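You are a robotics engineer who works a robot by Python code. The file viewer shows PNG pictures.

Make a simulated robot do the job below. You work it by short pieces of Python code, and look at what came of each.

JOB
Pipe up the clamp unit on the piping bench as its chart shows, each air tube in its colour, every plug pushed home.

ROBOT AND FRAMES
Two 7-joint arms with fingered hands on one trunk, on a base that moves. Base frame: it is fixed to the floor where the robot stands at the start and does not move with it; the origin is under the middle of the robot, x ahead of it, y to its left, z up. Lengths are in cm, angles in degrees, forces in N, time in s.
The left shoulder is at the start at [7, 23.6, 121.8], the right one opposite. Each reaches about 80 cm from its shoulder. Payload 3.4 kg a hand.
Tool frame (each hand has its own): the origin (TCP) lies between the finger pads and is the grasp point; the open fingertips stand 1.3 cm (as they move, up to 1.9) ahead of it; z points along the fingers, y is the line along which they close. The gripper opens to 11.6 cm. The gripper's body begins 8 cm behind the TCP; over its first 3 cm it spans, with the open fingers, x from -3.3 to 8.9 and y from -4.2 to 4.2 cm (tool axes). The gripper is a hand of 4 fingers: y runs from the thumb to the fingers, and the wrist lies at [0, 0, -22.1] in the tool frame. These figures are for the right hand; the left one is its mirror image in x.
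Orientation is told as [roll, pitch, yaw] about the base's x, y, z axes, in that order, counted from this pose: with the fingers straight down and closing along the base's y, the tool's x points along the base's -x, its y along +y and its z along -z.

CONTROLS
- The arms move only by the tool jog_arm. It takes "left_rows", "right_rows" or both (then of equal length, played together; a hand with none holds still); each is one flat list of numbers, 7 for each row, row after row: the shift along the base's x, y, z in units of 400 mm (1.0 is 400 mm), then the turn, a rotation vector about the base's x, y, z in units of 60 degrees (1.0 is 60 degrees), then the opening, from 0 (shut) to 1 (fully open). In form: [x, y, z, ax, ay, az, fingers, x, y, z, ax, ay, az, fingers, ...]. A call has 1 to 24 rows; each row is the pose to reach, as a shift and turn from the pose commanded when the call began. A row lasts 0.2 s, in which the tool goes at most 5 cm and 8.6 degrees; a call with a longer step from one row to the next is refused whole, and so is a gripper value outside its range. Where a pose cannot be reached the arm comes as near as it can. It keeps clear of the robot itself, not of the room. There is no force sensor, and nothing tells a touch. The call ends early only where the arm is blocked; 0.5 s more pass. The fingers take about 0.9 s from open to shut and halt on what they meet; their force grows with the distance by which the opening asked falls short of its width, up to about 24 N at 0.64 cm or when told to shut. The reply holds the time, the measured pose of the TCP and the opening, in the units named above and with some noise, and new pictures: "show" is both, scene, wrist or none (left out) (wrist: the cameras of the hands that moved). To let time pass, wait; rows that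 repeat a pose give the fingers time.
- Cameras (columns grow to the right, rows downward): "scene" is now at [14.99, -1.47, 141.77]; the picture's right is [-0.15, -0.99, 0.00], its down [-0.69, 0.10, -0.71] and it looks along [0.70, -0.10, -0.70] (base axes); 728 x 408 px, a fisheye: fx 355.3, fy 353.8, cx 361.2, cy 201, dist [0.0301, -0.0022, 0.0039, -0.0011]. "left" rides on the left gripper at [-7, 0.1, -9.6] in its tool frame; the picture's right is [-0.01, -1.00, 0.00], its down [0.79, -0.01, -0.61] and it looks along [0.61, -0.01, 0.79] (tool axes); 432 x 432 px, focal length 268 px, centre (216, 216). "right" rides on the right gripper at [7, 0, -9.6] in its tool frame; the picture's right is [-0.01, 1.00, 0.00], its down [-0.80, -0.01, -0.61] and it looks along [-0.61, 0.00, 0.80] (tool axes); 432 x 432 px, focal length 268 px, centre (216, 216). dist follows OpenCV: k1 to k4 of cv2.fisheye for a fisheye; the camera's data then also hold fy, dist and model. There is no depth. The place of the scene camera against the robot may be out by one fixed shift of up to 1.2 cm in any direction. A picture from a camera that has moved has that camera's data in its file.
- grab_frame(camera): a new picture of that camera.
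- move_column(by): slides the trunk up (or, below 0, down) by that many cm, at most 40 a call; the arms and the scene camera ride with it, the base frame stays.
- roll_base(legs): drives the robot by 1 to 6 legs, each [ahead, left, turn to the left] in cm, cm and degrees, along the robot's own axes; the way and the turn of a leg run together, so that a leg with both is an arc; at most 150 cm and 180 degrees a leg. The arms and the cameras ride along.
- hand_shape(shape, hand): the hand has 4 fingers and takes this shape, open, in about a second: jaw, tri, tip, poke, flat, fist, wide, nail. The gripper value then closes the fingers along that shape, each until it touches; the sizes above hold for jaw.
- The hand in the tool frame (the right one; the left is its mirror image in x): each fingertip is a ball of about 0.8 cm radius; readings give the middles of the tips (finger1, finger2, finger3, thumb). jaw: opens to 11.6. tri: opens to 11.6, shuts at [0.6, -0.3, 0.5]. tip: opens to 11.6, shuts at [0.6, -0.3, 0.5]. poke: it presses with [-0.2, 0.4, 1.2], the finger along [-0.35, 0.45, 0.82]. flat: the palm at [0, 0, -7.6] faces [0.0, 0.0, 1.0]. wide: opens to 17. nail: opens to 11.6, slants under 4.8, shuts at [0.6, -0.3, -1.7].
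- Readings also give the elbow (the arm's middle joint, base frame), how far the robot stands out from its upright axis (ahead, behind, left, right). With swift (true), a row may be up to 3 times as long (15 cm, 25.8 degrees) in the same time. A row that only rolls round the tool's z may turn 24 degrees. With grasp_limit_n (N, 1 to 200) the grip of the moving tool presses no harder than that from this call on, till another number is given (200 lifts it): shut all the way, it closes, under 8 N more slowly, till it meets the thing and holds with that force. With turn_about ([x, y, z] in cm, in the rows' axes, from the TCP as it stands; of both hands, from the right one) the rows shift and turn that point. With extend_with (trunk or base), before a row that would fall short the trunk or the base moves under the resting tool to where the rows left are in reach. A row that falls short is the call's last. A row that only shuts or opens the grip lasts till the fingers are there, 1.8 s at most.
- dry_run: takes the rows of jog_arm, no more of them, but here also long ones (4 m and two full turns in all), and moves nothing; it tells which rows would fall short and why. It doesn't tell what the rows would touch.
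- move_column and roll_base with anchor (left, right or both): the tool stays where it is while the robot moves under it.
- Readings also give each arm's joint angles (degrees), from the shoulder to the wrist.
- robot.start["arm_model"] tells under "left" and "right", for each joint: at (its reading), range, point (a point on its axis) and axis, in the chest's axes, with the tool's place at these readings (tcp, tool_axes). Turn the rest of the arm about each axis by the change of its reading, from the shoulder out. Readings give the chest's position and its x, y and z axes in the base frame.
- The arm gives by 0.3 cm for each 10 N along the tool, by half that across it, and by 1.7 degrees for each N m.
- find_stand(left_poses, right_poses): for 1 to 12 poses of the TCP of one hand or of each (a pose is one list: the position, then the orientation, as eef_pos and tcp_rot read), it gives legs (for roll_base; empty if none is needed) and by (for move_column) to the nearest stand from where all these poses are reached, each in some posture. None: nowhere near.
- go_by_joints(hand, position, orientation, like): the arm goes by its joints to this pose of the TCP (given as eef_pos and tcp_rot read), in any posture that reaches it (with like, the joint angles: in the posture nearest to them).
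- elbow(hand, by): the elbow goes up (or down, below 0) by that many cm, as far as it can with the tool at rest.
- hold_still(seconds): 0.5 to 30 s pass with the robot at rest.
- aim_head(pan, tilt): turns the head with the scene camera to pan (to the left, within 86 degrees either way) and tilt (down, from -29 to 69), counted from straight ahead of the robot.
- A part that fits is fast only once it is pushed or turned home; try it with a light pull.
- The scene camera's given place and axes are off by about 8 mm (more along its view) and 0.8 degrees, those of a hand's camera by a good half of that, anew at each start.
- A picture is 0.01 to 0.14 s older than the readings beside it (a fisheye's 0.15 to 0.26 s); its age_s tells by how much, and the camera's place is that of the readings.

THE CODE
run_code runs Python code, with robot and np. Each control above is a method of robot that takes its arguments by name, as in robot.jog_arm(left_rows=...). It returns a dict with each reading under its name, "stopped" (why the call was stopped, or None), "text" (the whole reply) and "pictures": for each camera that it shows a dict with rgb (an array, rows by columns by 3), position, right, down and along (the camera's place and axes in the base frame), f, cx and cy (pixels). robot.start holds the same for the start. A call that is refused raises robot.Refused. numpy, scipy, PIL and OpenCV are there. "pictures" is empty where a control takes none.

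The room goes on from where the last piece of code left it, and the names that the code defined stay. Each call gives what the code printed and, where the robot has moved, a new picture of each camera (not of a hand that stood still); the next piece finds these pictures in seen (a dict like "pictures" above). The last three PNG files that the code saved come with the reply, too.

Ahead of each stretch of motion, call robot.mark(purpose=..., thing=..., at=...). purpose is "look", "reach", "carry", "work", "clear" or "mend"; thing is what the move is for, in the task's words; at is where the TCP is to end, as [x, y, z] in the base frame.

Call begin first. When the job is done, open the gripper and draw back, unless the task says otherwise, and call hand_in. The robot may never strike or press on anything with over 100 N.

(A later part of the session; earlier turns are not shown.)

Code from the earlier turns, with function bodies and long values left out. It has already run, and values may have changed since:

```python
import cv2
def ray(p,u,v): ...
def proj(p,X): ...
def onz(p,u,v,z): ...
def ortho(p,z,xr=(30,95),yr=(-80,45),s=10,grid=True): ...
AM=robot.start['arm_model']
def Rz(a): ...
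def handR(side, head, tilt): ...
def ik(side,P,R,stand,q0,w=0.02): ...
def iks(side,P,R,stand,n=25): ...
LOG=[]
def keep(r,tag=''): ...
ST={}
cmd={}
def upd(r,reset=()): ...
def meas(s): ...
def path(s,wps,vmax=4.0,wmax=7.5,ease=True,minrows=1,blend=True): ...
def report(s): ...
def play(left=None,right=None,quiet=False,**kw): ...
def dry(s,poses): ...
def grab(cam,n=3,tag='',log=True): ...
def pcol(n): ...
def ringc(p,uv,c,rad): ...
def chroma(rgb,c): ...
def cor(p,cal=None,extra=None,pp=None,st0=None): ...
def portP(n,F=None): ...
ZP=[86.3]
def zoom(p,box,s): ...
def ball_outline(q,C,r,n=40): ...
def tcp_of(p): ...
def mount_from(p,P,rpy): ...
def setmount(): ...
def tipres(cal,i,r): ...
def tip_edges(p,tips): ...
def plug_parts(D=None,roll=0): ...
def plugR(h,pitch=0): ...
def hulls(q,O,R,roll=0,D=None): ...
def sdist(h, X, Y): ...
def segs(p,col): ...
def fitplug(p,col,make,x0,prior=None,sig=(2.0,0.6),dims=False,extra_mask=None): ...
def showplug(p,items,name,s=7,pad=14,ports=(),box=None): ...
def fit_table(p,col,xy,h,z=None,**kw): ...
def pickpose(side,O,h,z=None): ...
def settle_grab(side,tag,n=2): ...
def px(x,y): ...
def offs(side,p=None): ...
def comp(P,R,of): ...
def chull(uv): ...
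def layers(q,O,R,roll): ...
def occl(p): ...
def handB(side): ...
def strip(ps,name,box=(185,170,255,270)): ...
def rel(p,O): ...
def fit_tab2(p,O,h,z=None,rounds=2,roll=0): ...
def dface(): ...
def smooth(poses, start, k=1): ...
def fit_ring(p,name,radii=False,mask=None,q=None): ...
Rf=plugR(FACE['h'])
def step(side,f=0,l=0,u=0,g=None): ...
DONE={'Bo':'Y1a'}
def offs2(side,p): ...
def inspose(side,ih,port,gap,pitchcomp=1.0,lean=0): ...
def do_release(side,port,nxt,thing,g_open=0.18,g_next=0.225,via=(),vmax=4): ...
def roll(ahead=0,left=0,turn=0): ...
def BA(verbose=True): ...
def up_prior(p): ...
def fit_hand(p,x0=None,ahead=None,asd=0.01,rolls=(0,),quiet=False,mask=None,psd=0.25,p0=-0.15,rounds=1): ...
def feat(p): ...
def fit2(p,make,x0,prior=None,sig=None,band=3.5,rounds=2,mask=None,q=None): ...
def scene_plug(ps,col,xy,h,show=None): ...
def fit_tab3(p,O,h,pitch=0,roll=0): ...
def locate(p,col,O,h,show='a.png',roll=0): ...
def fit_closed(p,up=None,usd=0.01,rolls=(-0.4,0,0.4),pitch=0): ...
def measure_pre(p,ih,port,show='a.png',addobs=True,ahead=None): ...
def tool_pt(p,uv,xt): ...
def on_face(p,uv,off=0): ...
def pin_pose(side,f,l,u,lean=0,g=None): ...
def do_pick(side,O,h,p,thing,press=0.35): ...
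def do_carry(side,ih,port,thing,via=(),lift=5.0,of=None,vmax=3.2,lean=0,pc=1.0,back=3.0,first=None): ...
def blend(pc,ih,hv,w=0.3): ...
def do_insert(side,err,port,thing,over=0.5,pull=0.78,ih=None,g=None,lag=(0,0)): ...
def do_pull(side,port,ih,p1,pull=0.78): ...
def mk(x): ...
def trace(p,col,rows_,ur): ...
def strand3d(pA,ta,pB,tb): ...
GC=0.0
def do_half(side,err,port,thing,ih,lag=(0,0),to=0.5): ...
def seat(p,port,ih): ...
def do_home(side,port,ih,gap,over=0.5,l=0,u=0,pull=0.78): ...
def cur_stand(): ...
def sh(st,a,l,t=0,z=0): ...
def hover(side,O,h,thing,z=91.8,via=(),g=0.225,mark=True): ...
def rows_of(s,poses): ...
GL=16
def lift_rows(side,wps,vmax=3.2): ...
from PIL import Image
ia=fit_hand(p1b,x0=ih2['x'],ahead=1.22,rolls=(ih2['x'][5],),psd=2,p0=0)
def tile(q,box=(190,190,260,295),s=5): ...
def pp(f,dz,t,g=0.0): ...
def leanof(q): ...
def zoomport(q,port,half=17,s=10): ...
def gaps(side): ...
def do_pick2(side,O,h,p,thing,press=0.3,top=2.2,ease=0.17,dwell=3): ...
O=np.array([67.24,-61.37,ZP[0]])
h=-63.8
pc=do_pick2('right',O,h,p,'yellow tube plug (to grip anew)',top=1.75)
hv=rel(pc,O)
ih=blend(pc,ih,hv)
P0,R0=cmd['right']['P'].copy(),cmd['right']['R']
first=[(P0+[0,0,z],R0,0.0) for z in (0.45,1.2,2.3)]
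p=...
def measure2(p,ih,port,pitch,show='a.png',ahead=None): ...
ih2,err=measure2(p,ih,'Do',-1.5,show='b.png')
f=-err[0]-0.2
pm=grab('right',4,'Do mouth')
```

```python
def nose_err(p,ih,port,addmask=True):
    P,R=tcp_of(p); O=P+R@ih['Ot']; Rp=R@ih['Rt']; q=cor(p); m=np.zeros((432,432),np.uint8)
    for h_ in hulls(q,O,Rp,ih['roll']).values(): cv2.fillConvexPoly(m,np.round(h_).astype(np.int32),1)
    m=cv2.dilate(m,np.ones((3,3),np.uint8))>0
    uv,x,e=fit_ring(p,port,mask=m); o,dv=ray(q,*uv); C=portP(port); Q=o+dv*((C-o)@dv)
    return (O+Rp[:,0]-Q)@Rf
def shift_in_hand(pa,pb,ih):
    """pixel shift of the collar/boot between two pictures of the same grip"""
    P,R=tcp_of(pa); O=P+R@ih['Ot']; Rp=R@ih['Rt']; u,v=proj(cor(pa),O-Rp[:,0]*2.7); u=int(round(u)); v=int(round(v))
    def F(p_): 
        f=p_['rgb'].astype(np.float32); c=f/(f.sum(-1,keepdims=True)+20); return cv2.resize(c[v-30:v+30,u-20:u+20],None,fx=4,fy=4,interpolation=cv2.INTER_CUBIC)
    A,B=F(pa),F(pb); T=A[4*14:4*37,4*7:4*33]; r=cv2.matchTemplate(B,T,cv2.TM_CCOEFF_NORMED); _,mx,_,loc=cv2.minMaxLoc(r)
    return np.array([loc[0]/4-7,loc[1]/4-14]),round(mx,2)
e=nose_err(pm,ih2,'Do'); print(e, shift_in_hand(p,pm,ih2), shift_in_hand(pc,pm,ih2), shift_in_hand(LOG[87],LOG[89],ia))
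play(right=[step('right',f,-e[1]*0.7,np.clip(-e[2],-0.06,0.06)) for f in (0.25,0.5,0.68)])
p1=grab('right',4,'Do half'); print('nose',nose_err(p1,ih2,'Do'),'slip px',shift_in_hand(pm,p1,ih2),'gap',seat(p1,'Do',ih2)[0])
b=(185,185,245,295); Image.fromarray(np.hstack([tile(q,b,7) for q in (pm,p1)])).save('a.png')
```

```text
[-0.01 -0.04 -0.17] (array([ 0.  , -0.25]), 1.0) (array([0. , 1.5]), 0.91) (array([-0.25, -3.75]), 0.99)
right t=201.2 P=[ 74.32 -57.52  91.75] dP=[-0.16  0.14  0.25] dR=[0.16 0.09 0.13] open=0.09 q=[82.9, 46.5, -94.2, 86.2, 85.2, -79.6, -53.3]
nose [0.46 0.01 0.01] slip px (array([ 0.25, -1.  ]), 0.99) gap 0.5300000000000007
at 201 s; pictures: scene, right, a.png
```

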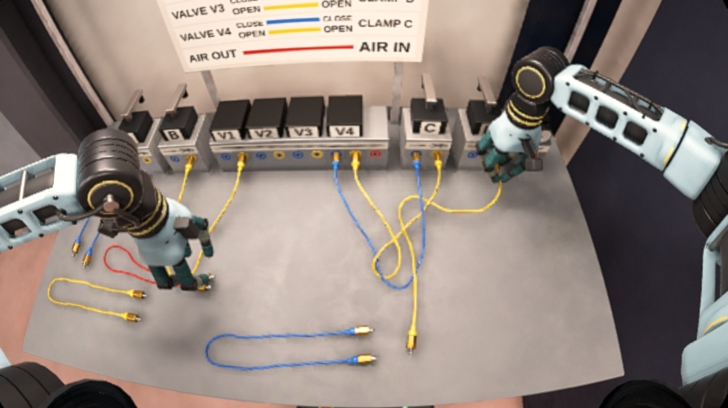

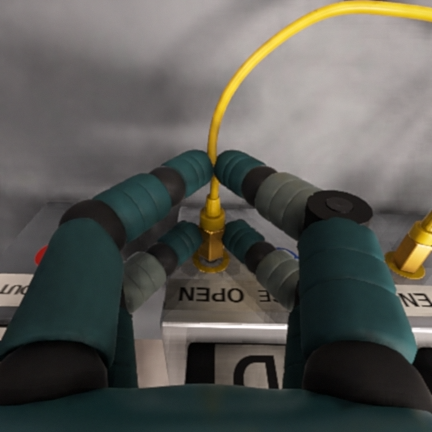

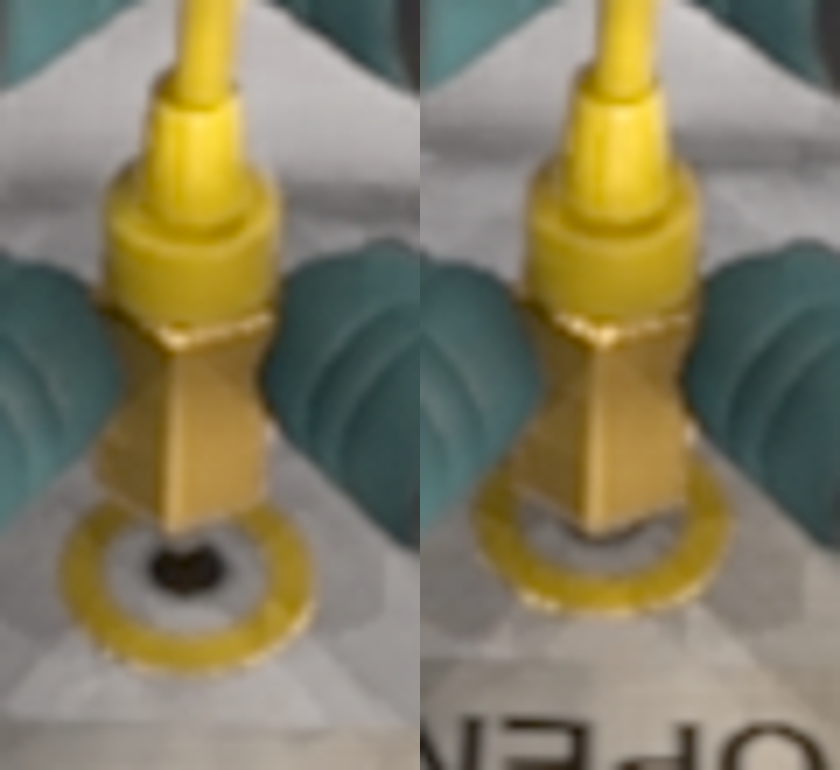

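```python
ok=do_home('right','Do',ih2,0.53,over=0.45,l=0,u=0,pull=0.75); print(ok, ST['right_fingertips'], shift_in_hand(p1,LOG[-1],ih2))
```

```text
right t=202.2 P=[ 74.9  -57.53  91.66] dP=[-0.56  0.22  0.16] dR=[0.17 0.39 0.13] open=0.08 q=[82.7, 44.8, -93.9, 83.2, 85.6, -79.9, -54.7]
gap when pushed -0.07 pin [-1.18  0.15  0.37]
right t=202.9 P=[ 74.86 -57.61  91.68] dP=[0.15 0.07 0.18] dR=[0.06 0.1  0.03] open=0.09 q=[82.7, 45.8, -93.9, 85.1, 85.0, -79.6, -53.7]
gap when pulled -0.11
True [[1.92, 0.87, 0.49], [-1.95, 1.15, 0.34], [-1.89, -1.24, 0.4], [1.89, -0.63, 0.55]] (array([0. , 0.5]), 0.99)
at 203 s; pictures: scene, right, a.png
```

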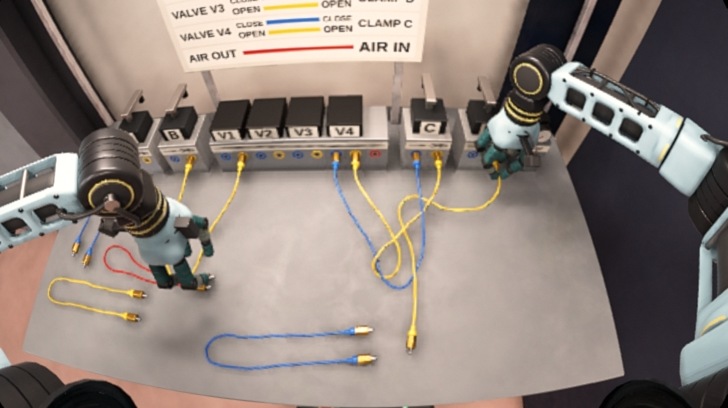

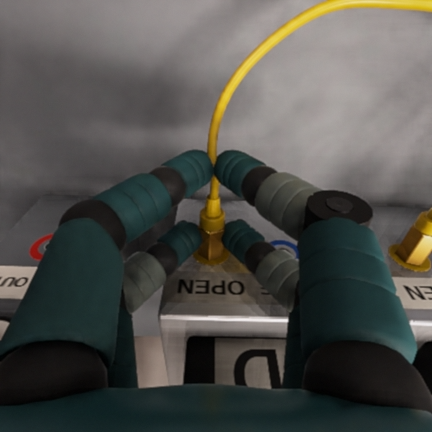

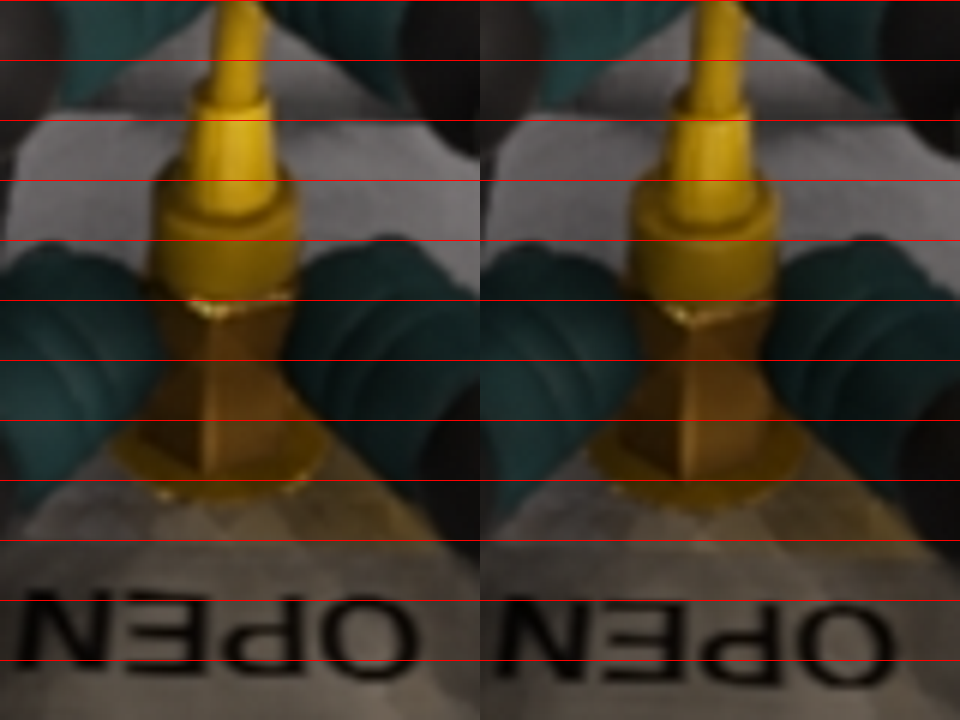

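```python
play(right=[step('right',-0.2)]); p3=grab('right',3,'Do pull2'); print('gap',seat(p3,'Do',ih2)[0])
ps=grab('scene',4,'Do in'); ortho(cor(ps),ZP[0]-0.3,(38,90),(-70,-10),16).save('b.png')
O,h=scene_plug(ps,'y',[45.6,-37.3],174,show='a.png')
st=cur_stand(); q0=np.array(ST['right_joint angles']); print(st, AM['right']['range'])
for P,hh in (((68,-52,95),30),((60,-45,95),90),((52,-39,94),150),(pickpose('right',O,h,z=91.8)[0],h),(pickpose('right',O,h,z=87.3)[0],h),((52,-31,93),130),((58,-26,93),90),((66,-24,93),40),((74,-24,91.7),-5),((77.7,-24.2,91.7),-5)):
    q0,e,el=ik('right',P,handR('right',hh,0),st,q0); print(np.round(P,1),round(hh),q0.round(0),round(e,2),el.round(0))
```

```text
right t=203.4 P=[ 74.82 -57.63  91.66] dP=[0.31 0.03 0.16] dR=[ 0.05 -0.1   0.23] open=0.08 q=[82.7, 46.3, -93.8, 85.8, 84.9, -79.5, -53.5]
gap -0.05999999999999983
scene plug [ 45.72 -37.18  86.62] 165.4 0.09
(23.94, -28.48, -5.0, 122.09) [[-66.0, 170.0], [-23.0, 147.0], [-147.0, 147.0], [2.0, 144.0], [-164.0, 164.0], [-115.0, 115.0], [-172.0, 172.0]]
[ 68 -52  95] 30 [ 86.  51. -94. 106.  86. -84. -69.] 0.0 [ 47. -74. 121.]
[ 60 -45  95] 90 [  87.   48.  -96.  124.   83.  -84. -109.] 0.0 [ 48. -73. 121.]
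[ 52 -39  94] 150 [  87.   38. -101.  135.   80.  -83. -147.] 0.0 [ 51. -69. 120.]
[ 48.9 -38.   91.8] 165 [  85.   35. -105.  138.   74.  -81. -155.] 0.0 [ 52. -68. 119.]
[ 48.9 -38.   87.3] 165 [  81.   33. -111.  135.   66.  -77. -155.] 0.0 [ 52. -67. 117.]
[ 52 -31  93] 130 [  82.   19.  -98.  124.   78.  -85. -119.] 0.0 [ 55. -61. 118.]
[ 58 -26  93] 90 [ 80.   9. -94. 105.  79. -87. -89.] 0.0 [ 56. -56. 117.]
[ 66 -24  93] 40 [ 79.   1. -90.  82.  79. -88. -54.] 0.0 [ 56. -53. 117.]
[ 74.  -24.   91.7] -5 [ 78.  -8. -88.  55.  78. -86. -27.] 0.0 [ 56. -48. 117.]
[ 77.7 -24.2  91.7] -5 [ 79. -17. -87.  33.  79. -84. -39.] 0.0 [ 55. -44. 117.]
at 203 s; pictures: scene, b.png, a.png
```

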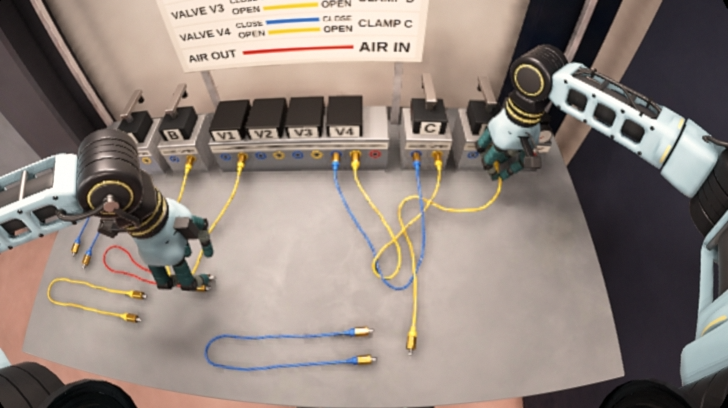

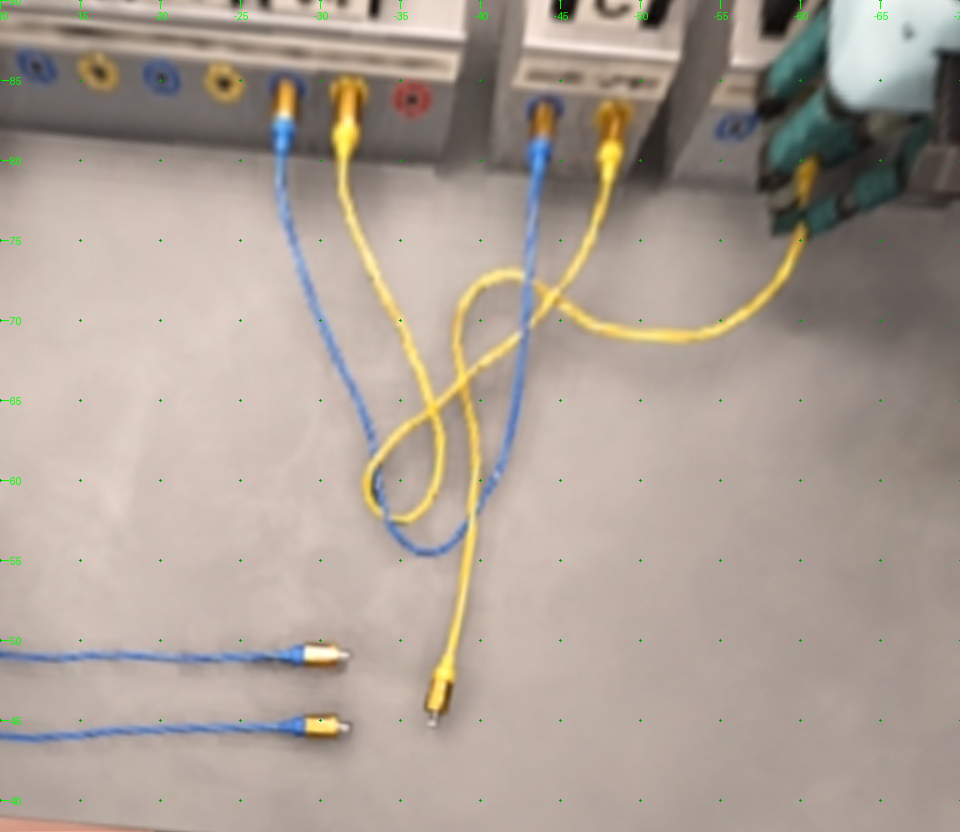

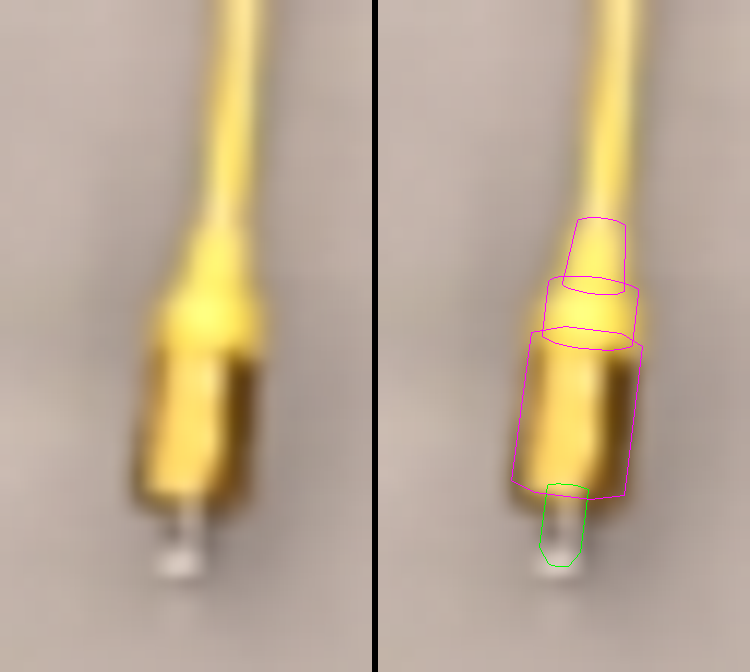

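```python
DONE['Do']=True
def release2(side,port,g_open=0.18,back=0.4):
    robot.mark(purpose="clear", thing="plug in "+port, at=[float(x) for x in step(side,-1.5,0,3.2)[0]])
    play(**{side:[step(side,back,0,0,g_open),step(side,back-0.1,0,0.7,g_open),step(side,-0.3,0,1.9,g_open),step(side,-1.5,0,3.2,g_open)]},quiet=True)
    return grab(side,1,port+' released')
pr_=release2('right','Do')
h=168.0
p=hover('right',O,h,'other plug of the yellow tube',via=[(np.array([68,-52,95.5]),handR('right',35,0),0.2),(np.array([58,-44,95.]),handR('right',105,0),0.225)])
if p is not None: O,h=locate(p,'y',O,h)
Image.fromarray(pr_['rgb']).save('b.png')
```

```text
right t=209.7 P=[ 48.81 -37.76  91.9 ] dP=[-0.16  0.11  0.1 ] dR=[-0.22 -0.06 -0.1 ] open=2.43 q=[86.6, 33.3, -104.3, 138.3, 75.8, -81.8, -156.7]
plug [ 45.58 -37.09  86.64] heading 167.2 pitch 0.6 roll 17 err 0.321 rel [ 1.5   0.16 -4.83] [np.float64(0.6), np.float64(0.4)]
at 210 s; pictures: scene, right, a.png, b.png
```

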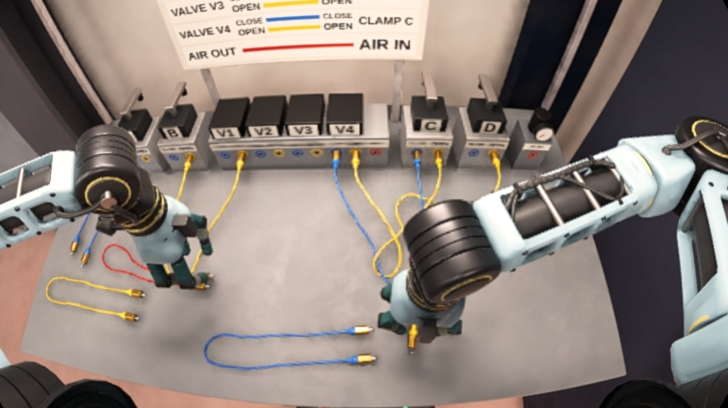

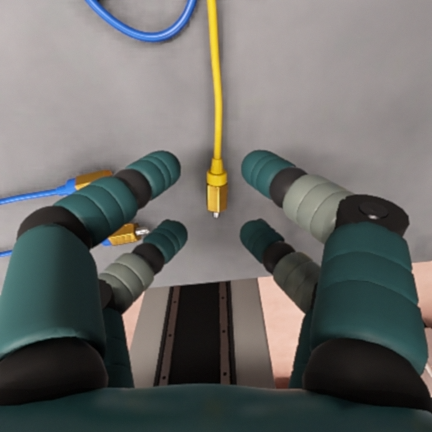

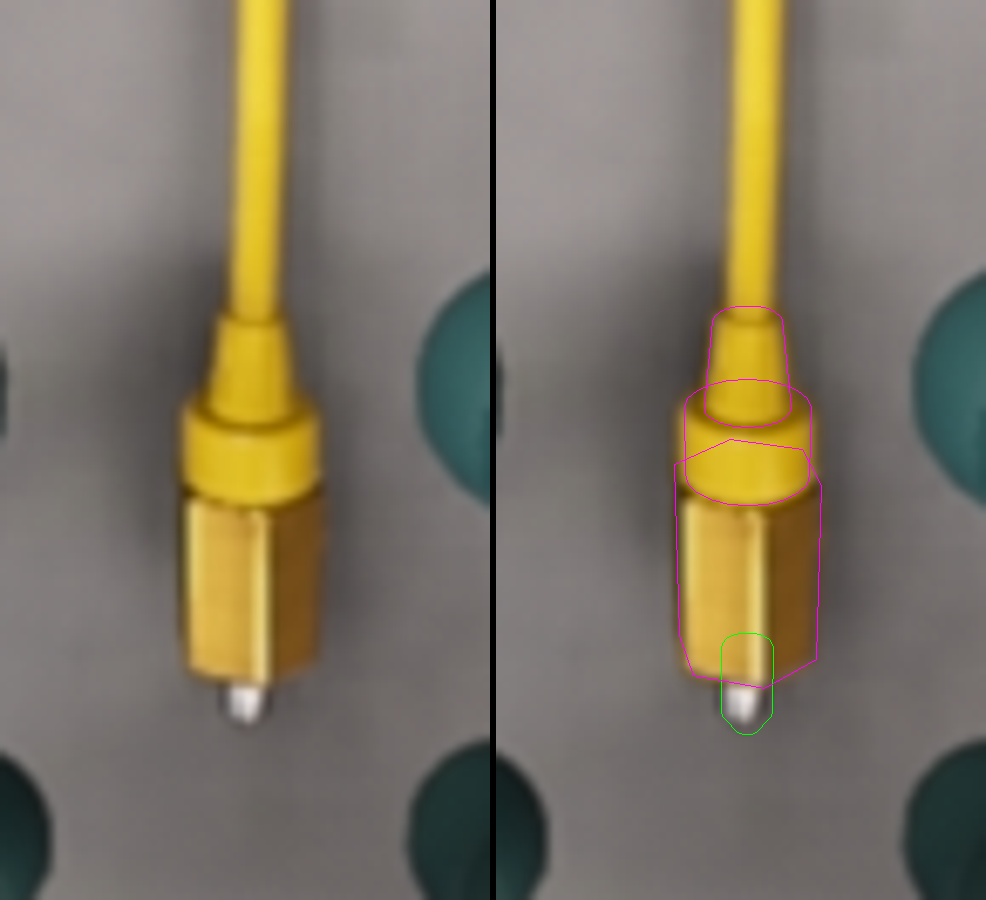

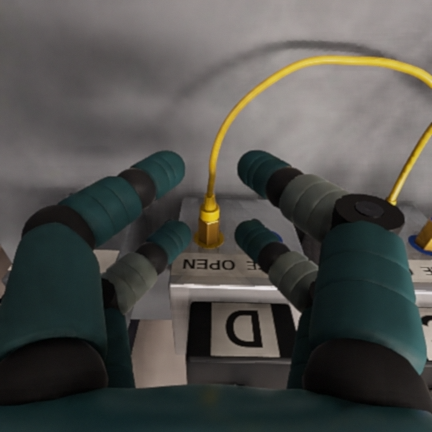

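```python
pc=do_pick2('right',O,h,p,'other plug of the yellow tube',press=0.15)
ih=fit_closed(pc,rolls=(0.3,0.7)); hv=rel(pc,O); print('hover-based',hv)
showplug(pc,[ih['it']],'a.png',pad=20)
```

```text
right t=211.9 P=[ 48.83 -37.89  87.44] dP=[-0.03  0.18  0.3 ] dR=[ 0.09 -0.05  0.21] open=0.17 q=[81.7, 33.2, -110.2, 135.3, 67.0, -77.7, -156.8]
tips [[1.89, 0.99, 0.52], [-1.9, 1.54, 0.49], [-1.91, -1.28, 0.56], [1.93, -0.72, 0.5]] [2.82 1.71 0.13]
right t=212.8 P=[ 48.83 -37.8   87.54] dP=[-0.03  0.27  0.22] dR=[-0.03 -0.12  0.21] open=0.0 q=[81.8, 33.0, -110.2, 135.5, 66.9, -77.9, -156.5]
tips [[1.92, 0.79, 0.61], [-1.95, 1.37, 0.37], [-1.98, -1.12, 0.36], [1.87, -0.57, 0.6]] [2.49 1.36 0.12]
up by height -0.40 by tips -0.05 [ 48.8  -37.87  87.49]
closed: ahead 1.26 left 0.10 up -0.23 yaw -1.9 pitch 1.0 roll 8  err 0.389
hover-based [ 1.41 -0.06 -0.36]
at 213 s; pictures: scene, right, a.png
```

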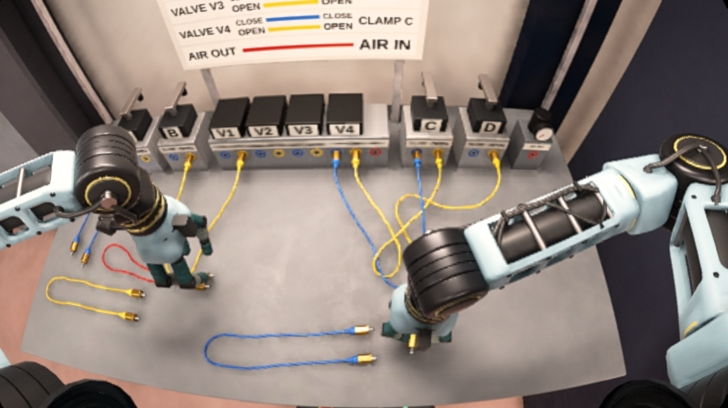

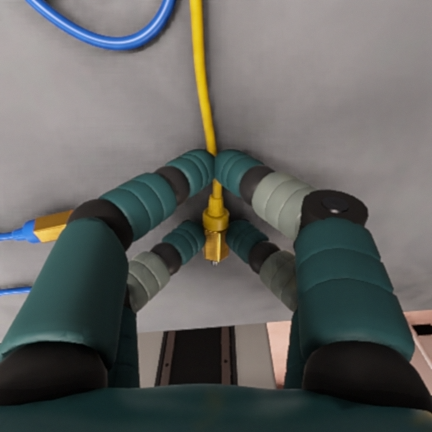

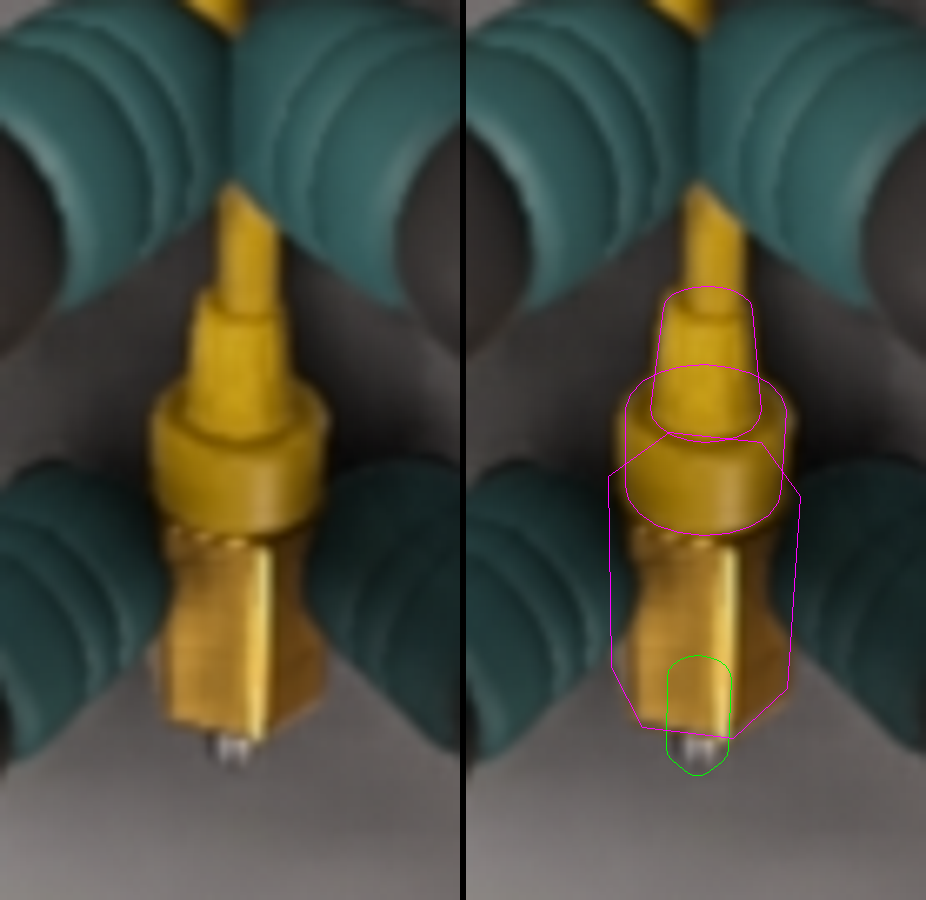

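```python
ih=blend(pc,ih,hv,w=0.5)
Ph,Rh=inspose('right',ih,'V3o',-0.7,pitchcomp=0,lean=0.5)
via=[(np.array([52,-32,93.2]),handR('right',130,0),0.0),(np.array([58,-26.5,93.4]),handR('right',88,0),0.0),(np.array([66,-24,93.2]),handR('right',38,0),0.0)]
print(dry('right',via+[(Ph-dface()*3,Rh,0),(Ph,Rh,0)]))
```

```text
in hand: ahead 1.33 left 0.10 up -0.30 yaw -1.9 pitch 1.8 roll 8  err 0.397 nose [ 2.33  0.02 -0.23]
every row is in reach
right fingertips at the last pose, as now bent (base frame): [[76.5, -23.4, 91.1], [80.3, -23.0, 91.4], [80.2, -25.5, 91.4], [76.4, -24.7, 91.1]]
at 213 s; pictures: scene
```

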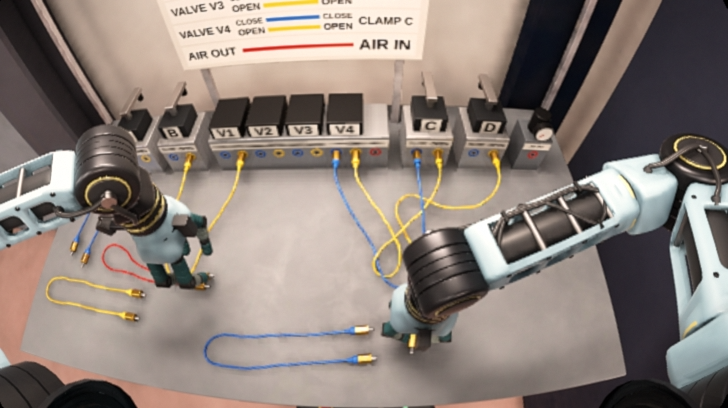

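```python
P0,R0=cmd['right']['P'].copy(),cmd['right']['R']
robot.mark(purpose="carry", thing="yellow tube plug to valve V3 OPEN", at=[float(x) for x in inspose('right',ih,'V3o',0,0,0.5)[0]])
first=[(P0+[0,0,z],R0,0.0) for z in (0.5,1.3,2.5)]
sv=dict(cmd['right']); cmd['right']=dict(P=first[-1][0],R=R0,g=0.0)
rest=smooth(path('right',[(P0+[0.3,1.0,5],Rz(-8)@R0,0.0)]+via,vmax=3.2,wmax=7.8),first[-1][0]); cmd['right']=sv
print(len(first+rest)); play(right=first+rest)
pcar=grab('right',3,'Y3a carry'); print(shift_in_hand(pc,pcar,ih),gaps('right'))
ps=grab('scene',3,'Y3a carry'); ortho(cor(ps),ZP[0]-0.3,(38,90),(-70,-10),16).save('b.png')
```

```text
21
right t=217.8 P=[ 65.97 -23.63  93.21] dP=[-0.03  0.37  0.01] dR=[0.24 0.19 0.3 ] open=0.0 q=[80.0, 0.9, -90.2, 82.2, 80.3, -88.0, -51.9]
(array([0.  , 4.25]), 0.87) (np.float64(2.5), np.float64(1.29), np.float64(0.1299999999999999))
at 218 s; pictures: scene, right, b.png
```

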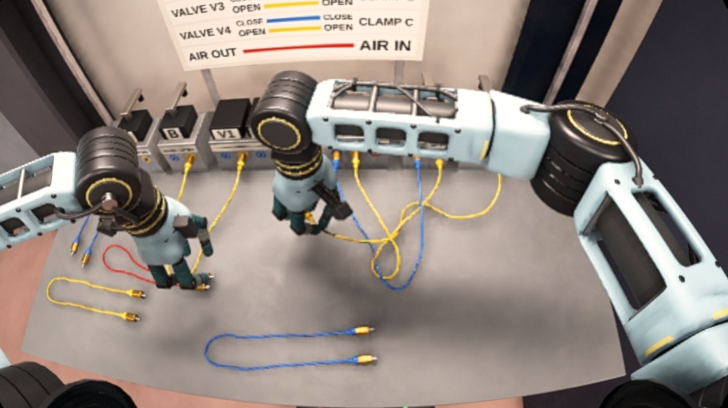

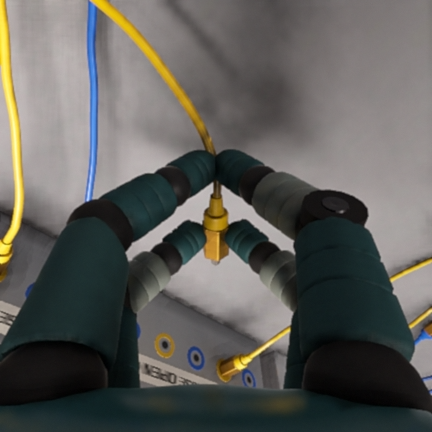

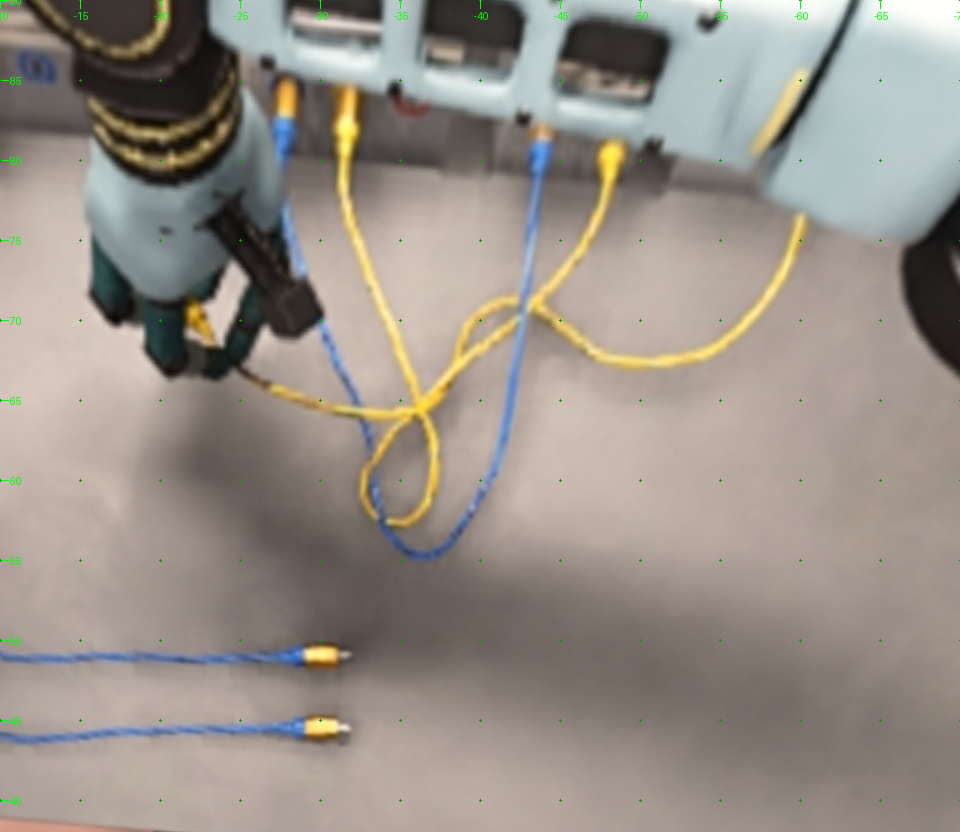

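```python
P0,R0=cmd['right']['P'].copy(),cmd['right']['R']
first=[(P0+[0.8,0,-0.05],Rz(-4)@R0,0.0)]
p=do_carry('right',ih,'V3o','yellow tube plug to valve V3 OPEN',lift=0,lean=0.5,pc=0,back=2.5,first=first,vmax=2.5)
if p is not None:
    b=(190,175,246,300); Image.fromarray(np.hstack([tile(q,b,6) for q in (pc,pcar,p)])).save('b.png')
    ih2,err=measure2(p,ih,'V3o',0.0)
```

```text
right t=221.5 P=[ 75.59 -24.06  91.85] dP=[0.18 0.11 0.21] dR=[0.02 0.1  0.24] open=0.0 q=[78.4, -10.6, -87.6, 48.9, 78.1, -85.5, -32.6]
tips [[1.92, 0.79, 0.61], [-1.85, 1.38, 0.38], [-1.93, -1.03, 0.44], [1.84, -0.5, 0.6]]
in hand: ahead 1.34 left 0.12 up -0.43 yaw -2.3 pitch 0.0 roll 13  err 0.395 nose [ 2.34  0.03 -0.43]
ring off [-0.   -0.04] fit 0.35 nose rel port (fwd,left,up) [-1.29  0.14  0.08] plug yaw/pitch vs face [-0.29  0.41]
at 221 s; pictures: scene, right, b.png, a.png
```

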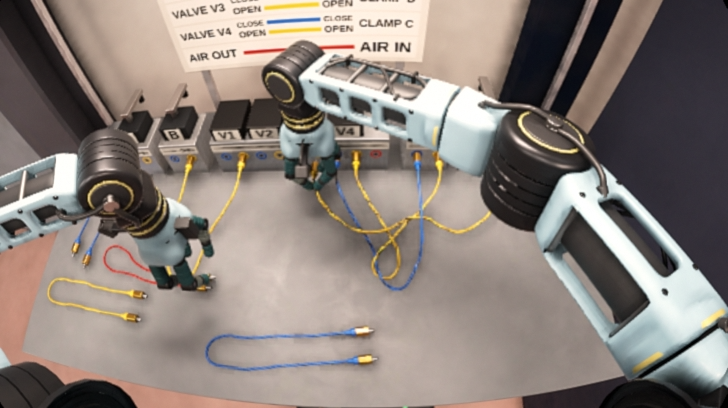

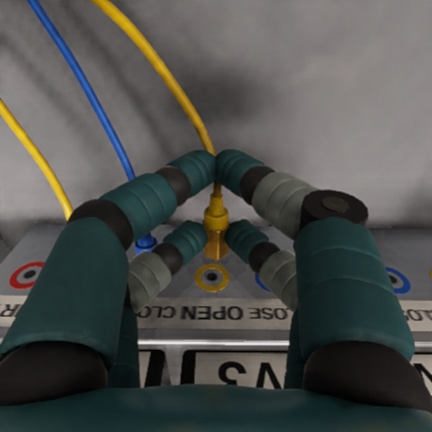

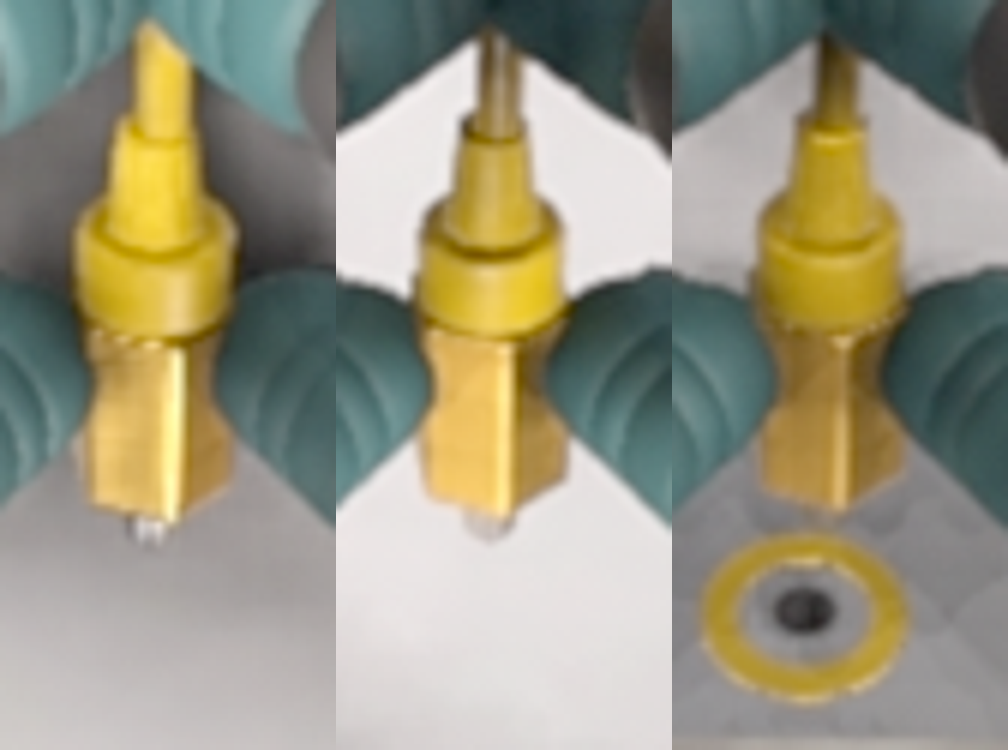

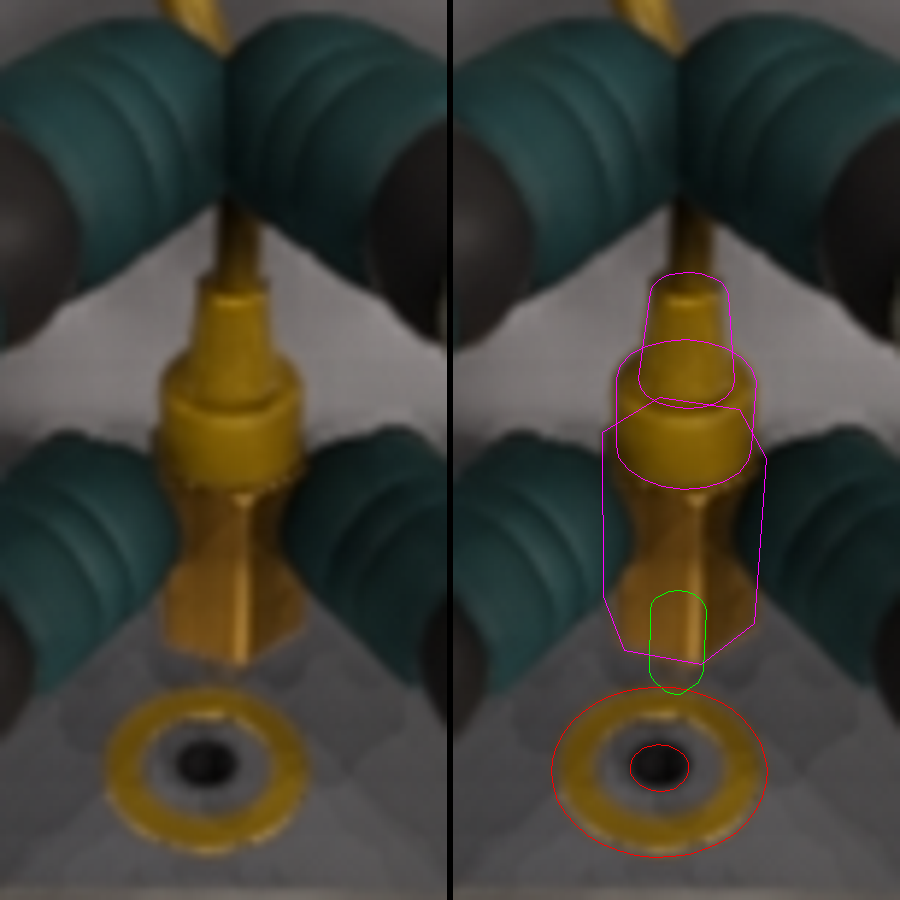

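```python
def to_half(side,port,thing,p,ih2,err,lag=(-0.02,0.0)):
    robot.mark(purpose="work", thing=thing, at=[float(x) for x in step(side,-err[0]+1.0,-err[1],-err[2])[0]])
    f=-err[0]-0.28
    play(**{side:[step(side,f*k,-err[1]+lag[0],-err[2]+lag[1]) for k in (0.45,0.82,1.0)]})
    pm=grab(side,4,port+' mouth'); e=nose_err(pm,ih2,port); s0=shift_in_hand(p,pm,ih2); print('mouth',e,'slip',s0)
    if abs(e[1])>0.2 or abs(e[2])>0.25 or np.abs(s0[0]).max()>1.3:
        print('OFF at the mouth'); b=(185,185,250,300); Image.fromarray(np.hstack([tile(q,b,6) for q in (p,pm)])).save('b.png'); return pm,None,None
    d=-e[0]+0.62
    play(**{side:[step(side,d*k,-e[1]*0.8,-e[2]*0.7) for k in (0.25,0.65,1.0)]})
    p1=grab(side,4,port+' half'); e1=nose_err(p1,ih2,port); s1=shift_in_hand(pm,p1,ih2); g1=seat(p1,port,ih2)[0]
    print('half: nose',e1,'slip px',s1,'gap %.2f'%g1)
    b=(185,185,250,300); Image.fromarray(np.hstack([tile(q,b,6) for q in (p,pm,p1)])).save('b.png')
    good=g1<0.64 and abs(s1[0][1])<2.1
    return p1,g1,good
err[2]-=0.02
p1,g1,good=to_half('right','V3o','yellow tube plug into valve V3 OPEN',p,ih2,err)
if good:
    ok=do_home('right','V3o',ih2,g1,over=0.45,pull=0.92); print(ok, gaps('right'), shift_in_hand(p1,LOG[-1],ih2))
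```

```text
right t=222.7 P=[ 76.42 -24.26  91.69] dP=[0.02 0.15 0.11] dR=[0.02 0.1  0.24] open=0.0 q=[78.5, -12.0, -87.3, 45.0, 78.1, -85.2, -35.2]
mouth [-0.27 -0.06 -0.07] slip (array([0., 0.]), 0.99)
right t=224.0 P=[ 77.32 -24.38  91.83] dP=[0.03 0.06 0.21] dR=[0.02 0.1  0.24] open=0.0 q=[78.8, -14.4, -86.9, 39.5, 78.2, -84.9, -38.2]
half: nose [ 0.53 -0.01  0.  ] slip px (array([  7., -14.]), 0.5) gap 0.49
at 224 s; pictures: scene, right, b.png
```

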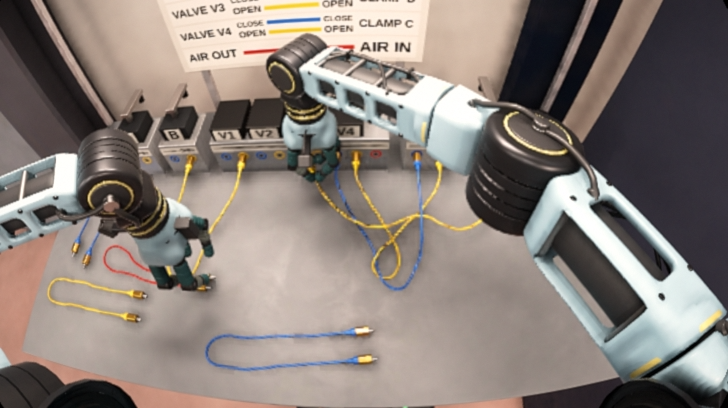

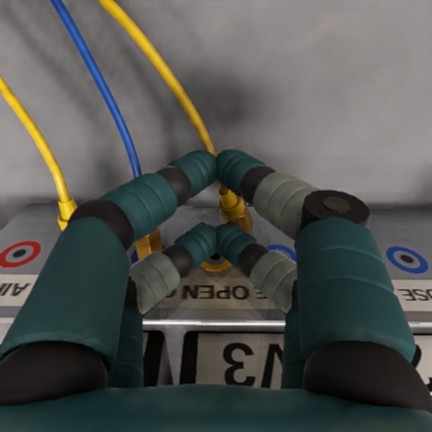

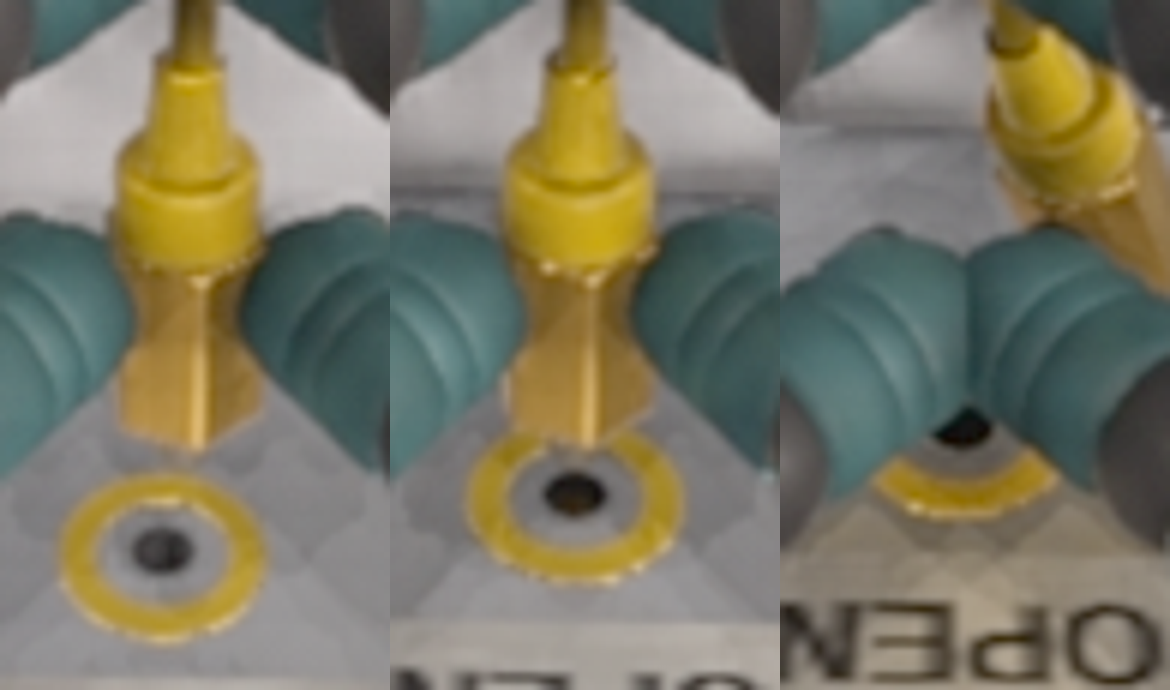

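```python
Pe=np.array([67.5,-22.0,89.0]); Re=handR('right',38,0)
robot.mark(purpose="mend", thing="yellow tube plug hanging by its tube: lay it down to grip anew", at=[float(x) for x in Pe])
P0,R0=cmd['right']['P'].copy(),cmd['right']['R']
rows=smooth(path('right',[(P0-dface()*3.0+[0,0.3,0.1],Rz(4)@R0,0.0),(np.array([70.5,-22.8,91.3]),handR('right',22,0),0.0),(np.array([68,-22.1,90.2]),handR('right',35,0),0.0),(Pe,Re,0.0)],vmax=2.2,wmax=7.5),P0)
rows+=[(Pe,Re,0.225)]
print(dry('right',rows)); play(right=rows)
p=grab('right',4,'Y3a laid')
Image.fromarray(tile(p,(150,130,290,300),5)).save('a.png')
```

```text
every row is in reach
right fingertips at the last pose, as now bent (base frame): [[65.5, -22.4, 88.5], [68.5, -20.2, 88.9], [69.2, -21.0, 89.0], [66.3, -23.3, 88.5]]
right t=226.8 P=[ 67.41 -21.86  89.  ] dP=[-0.09  0.14  0.  ] dR=[-0.14  0.02  0.  ] open=2.83 q=[75.4, -5.2, -92.6, 71.0, 76.5, -84.2, -56.0]
at 227 s; pictures: scene, right, a.png
```

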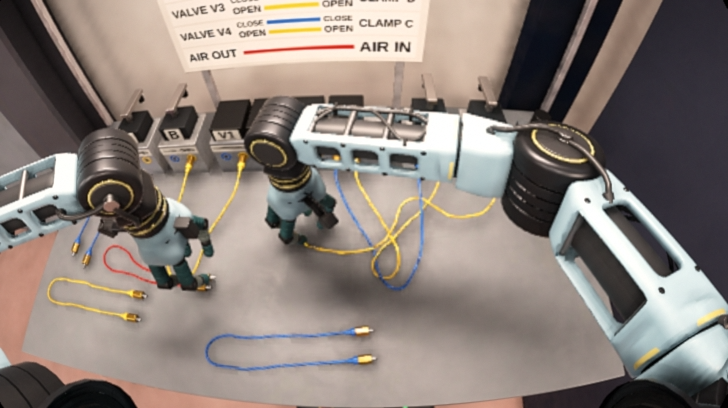

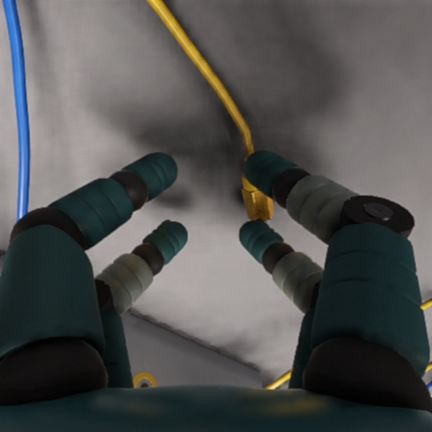

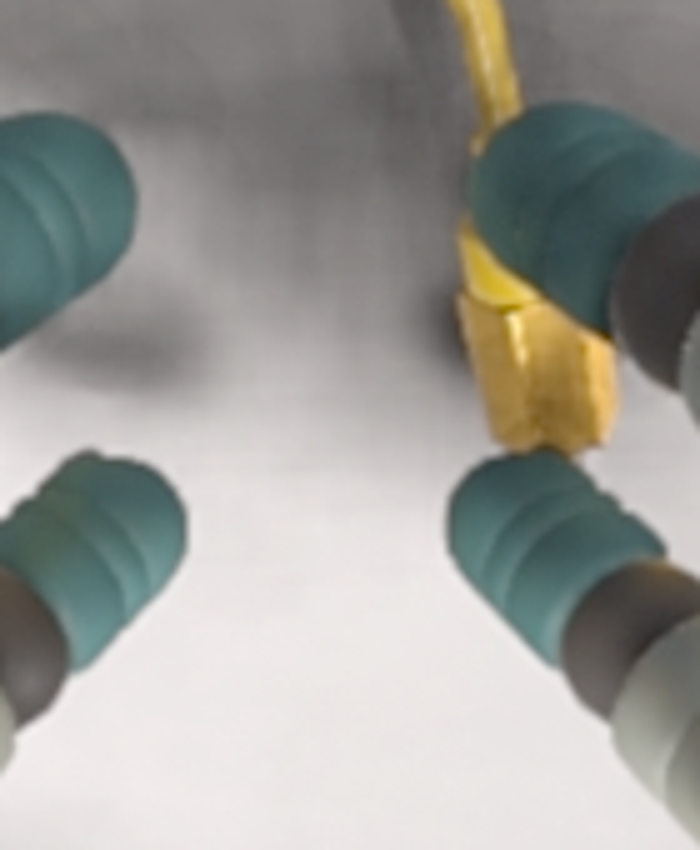

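```python
q=cor(p); a=onz(q,260,216,ZP[0]); b_=onz(q,250,160,ZP[0]); h0=np.degrees(np.arctan2(*(a-b_)[1::-1])); print(a,b_,h0)
it,h,pt,e=min([fit_tab3(p,a-plugR(h0)[:,0]*d,h0,0,ro) for ro in (-15,15) for d in (0.3,0.8)],key=lambda r:r[3]); O=it[0]; print(O,h,pt,it[2],e,rel(p,O))
showplug(p,[it],'b.png',pad=25)
```

```text
[ 67.44 -18.39  86.62] [ 65.22 -21.13  86.62] 50.91494504136462
[ 67.31 -18.5   86.64] 51.69859652737836 0.5903521874242004 -6.806524073521055 0.36538254056233527 [-0.01  2.64 -1.92]
at 227 s; pictures: b.png
```

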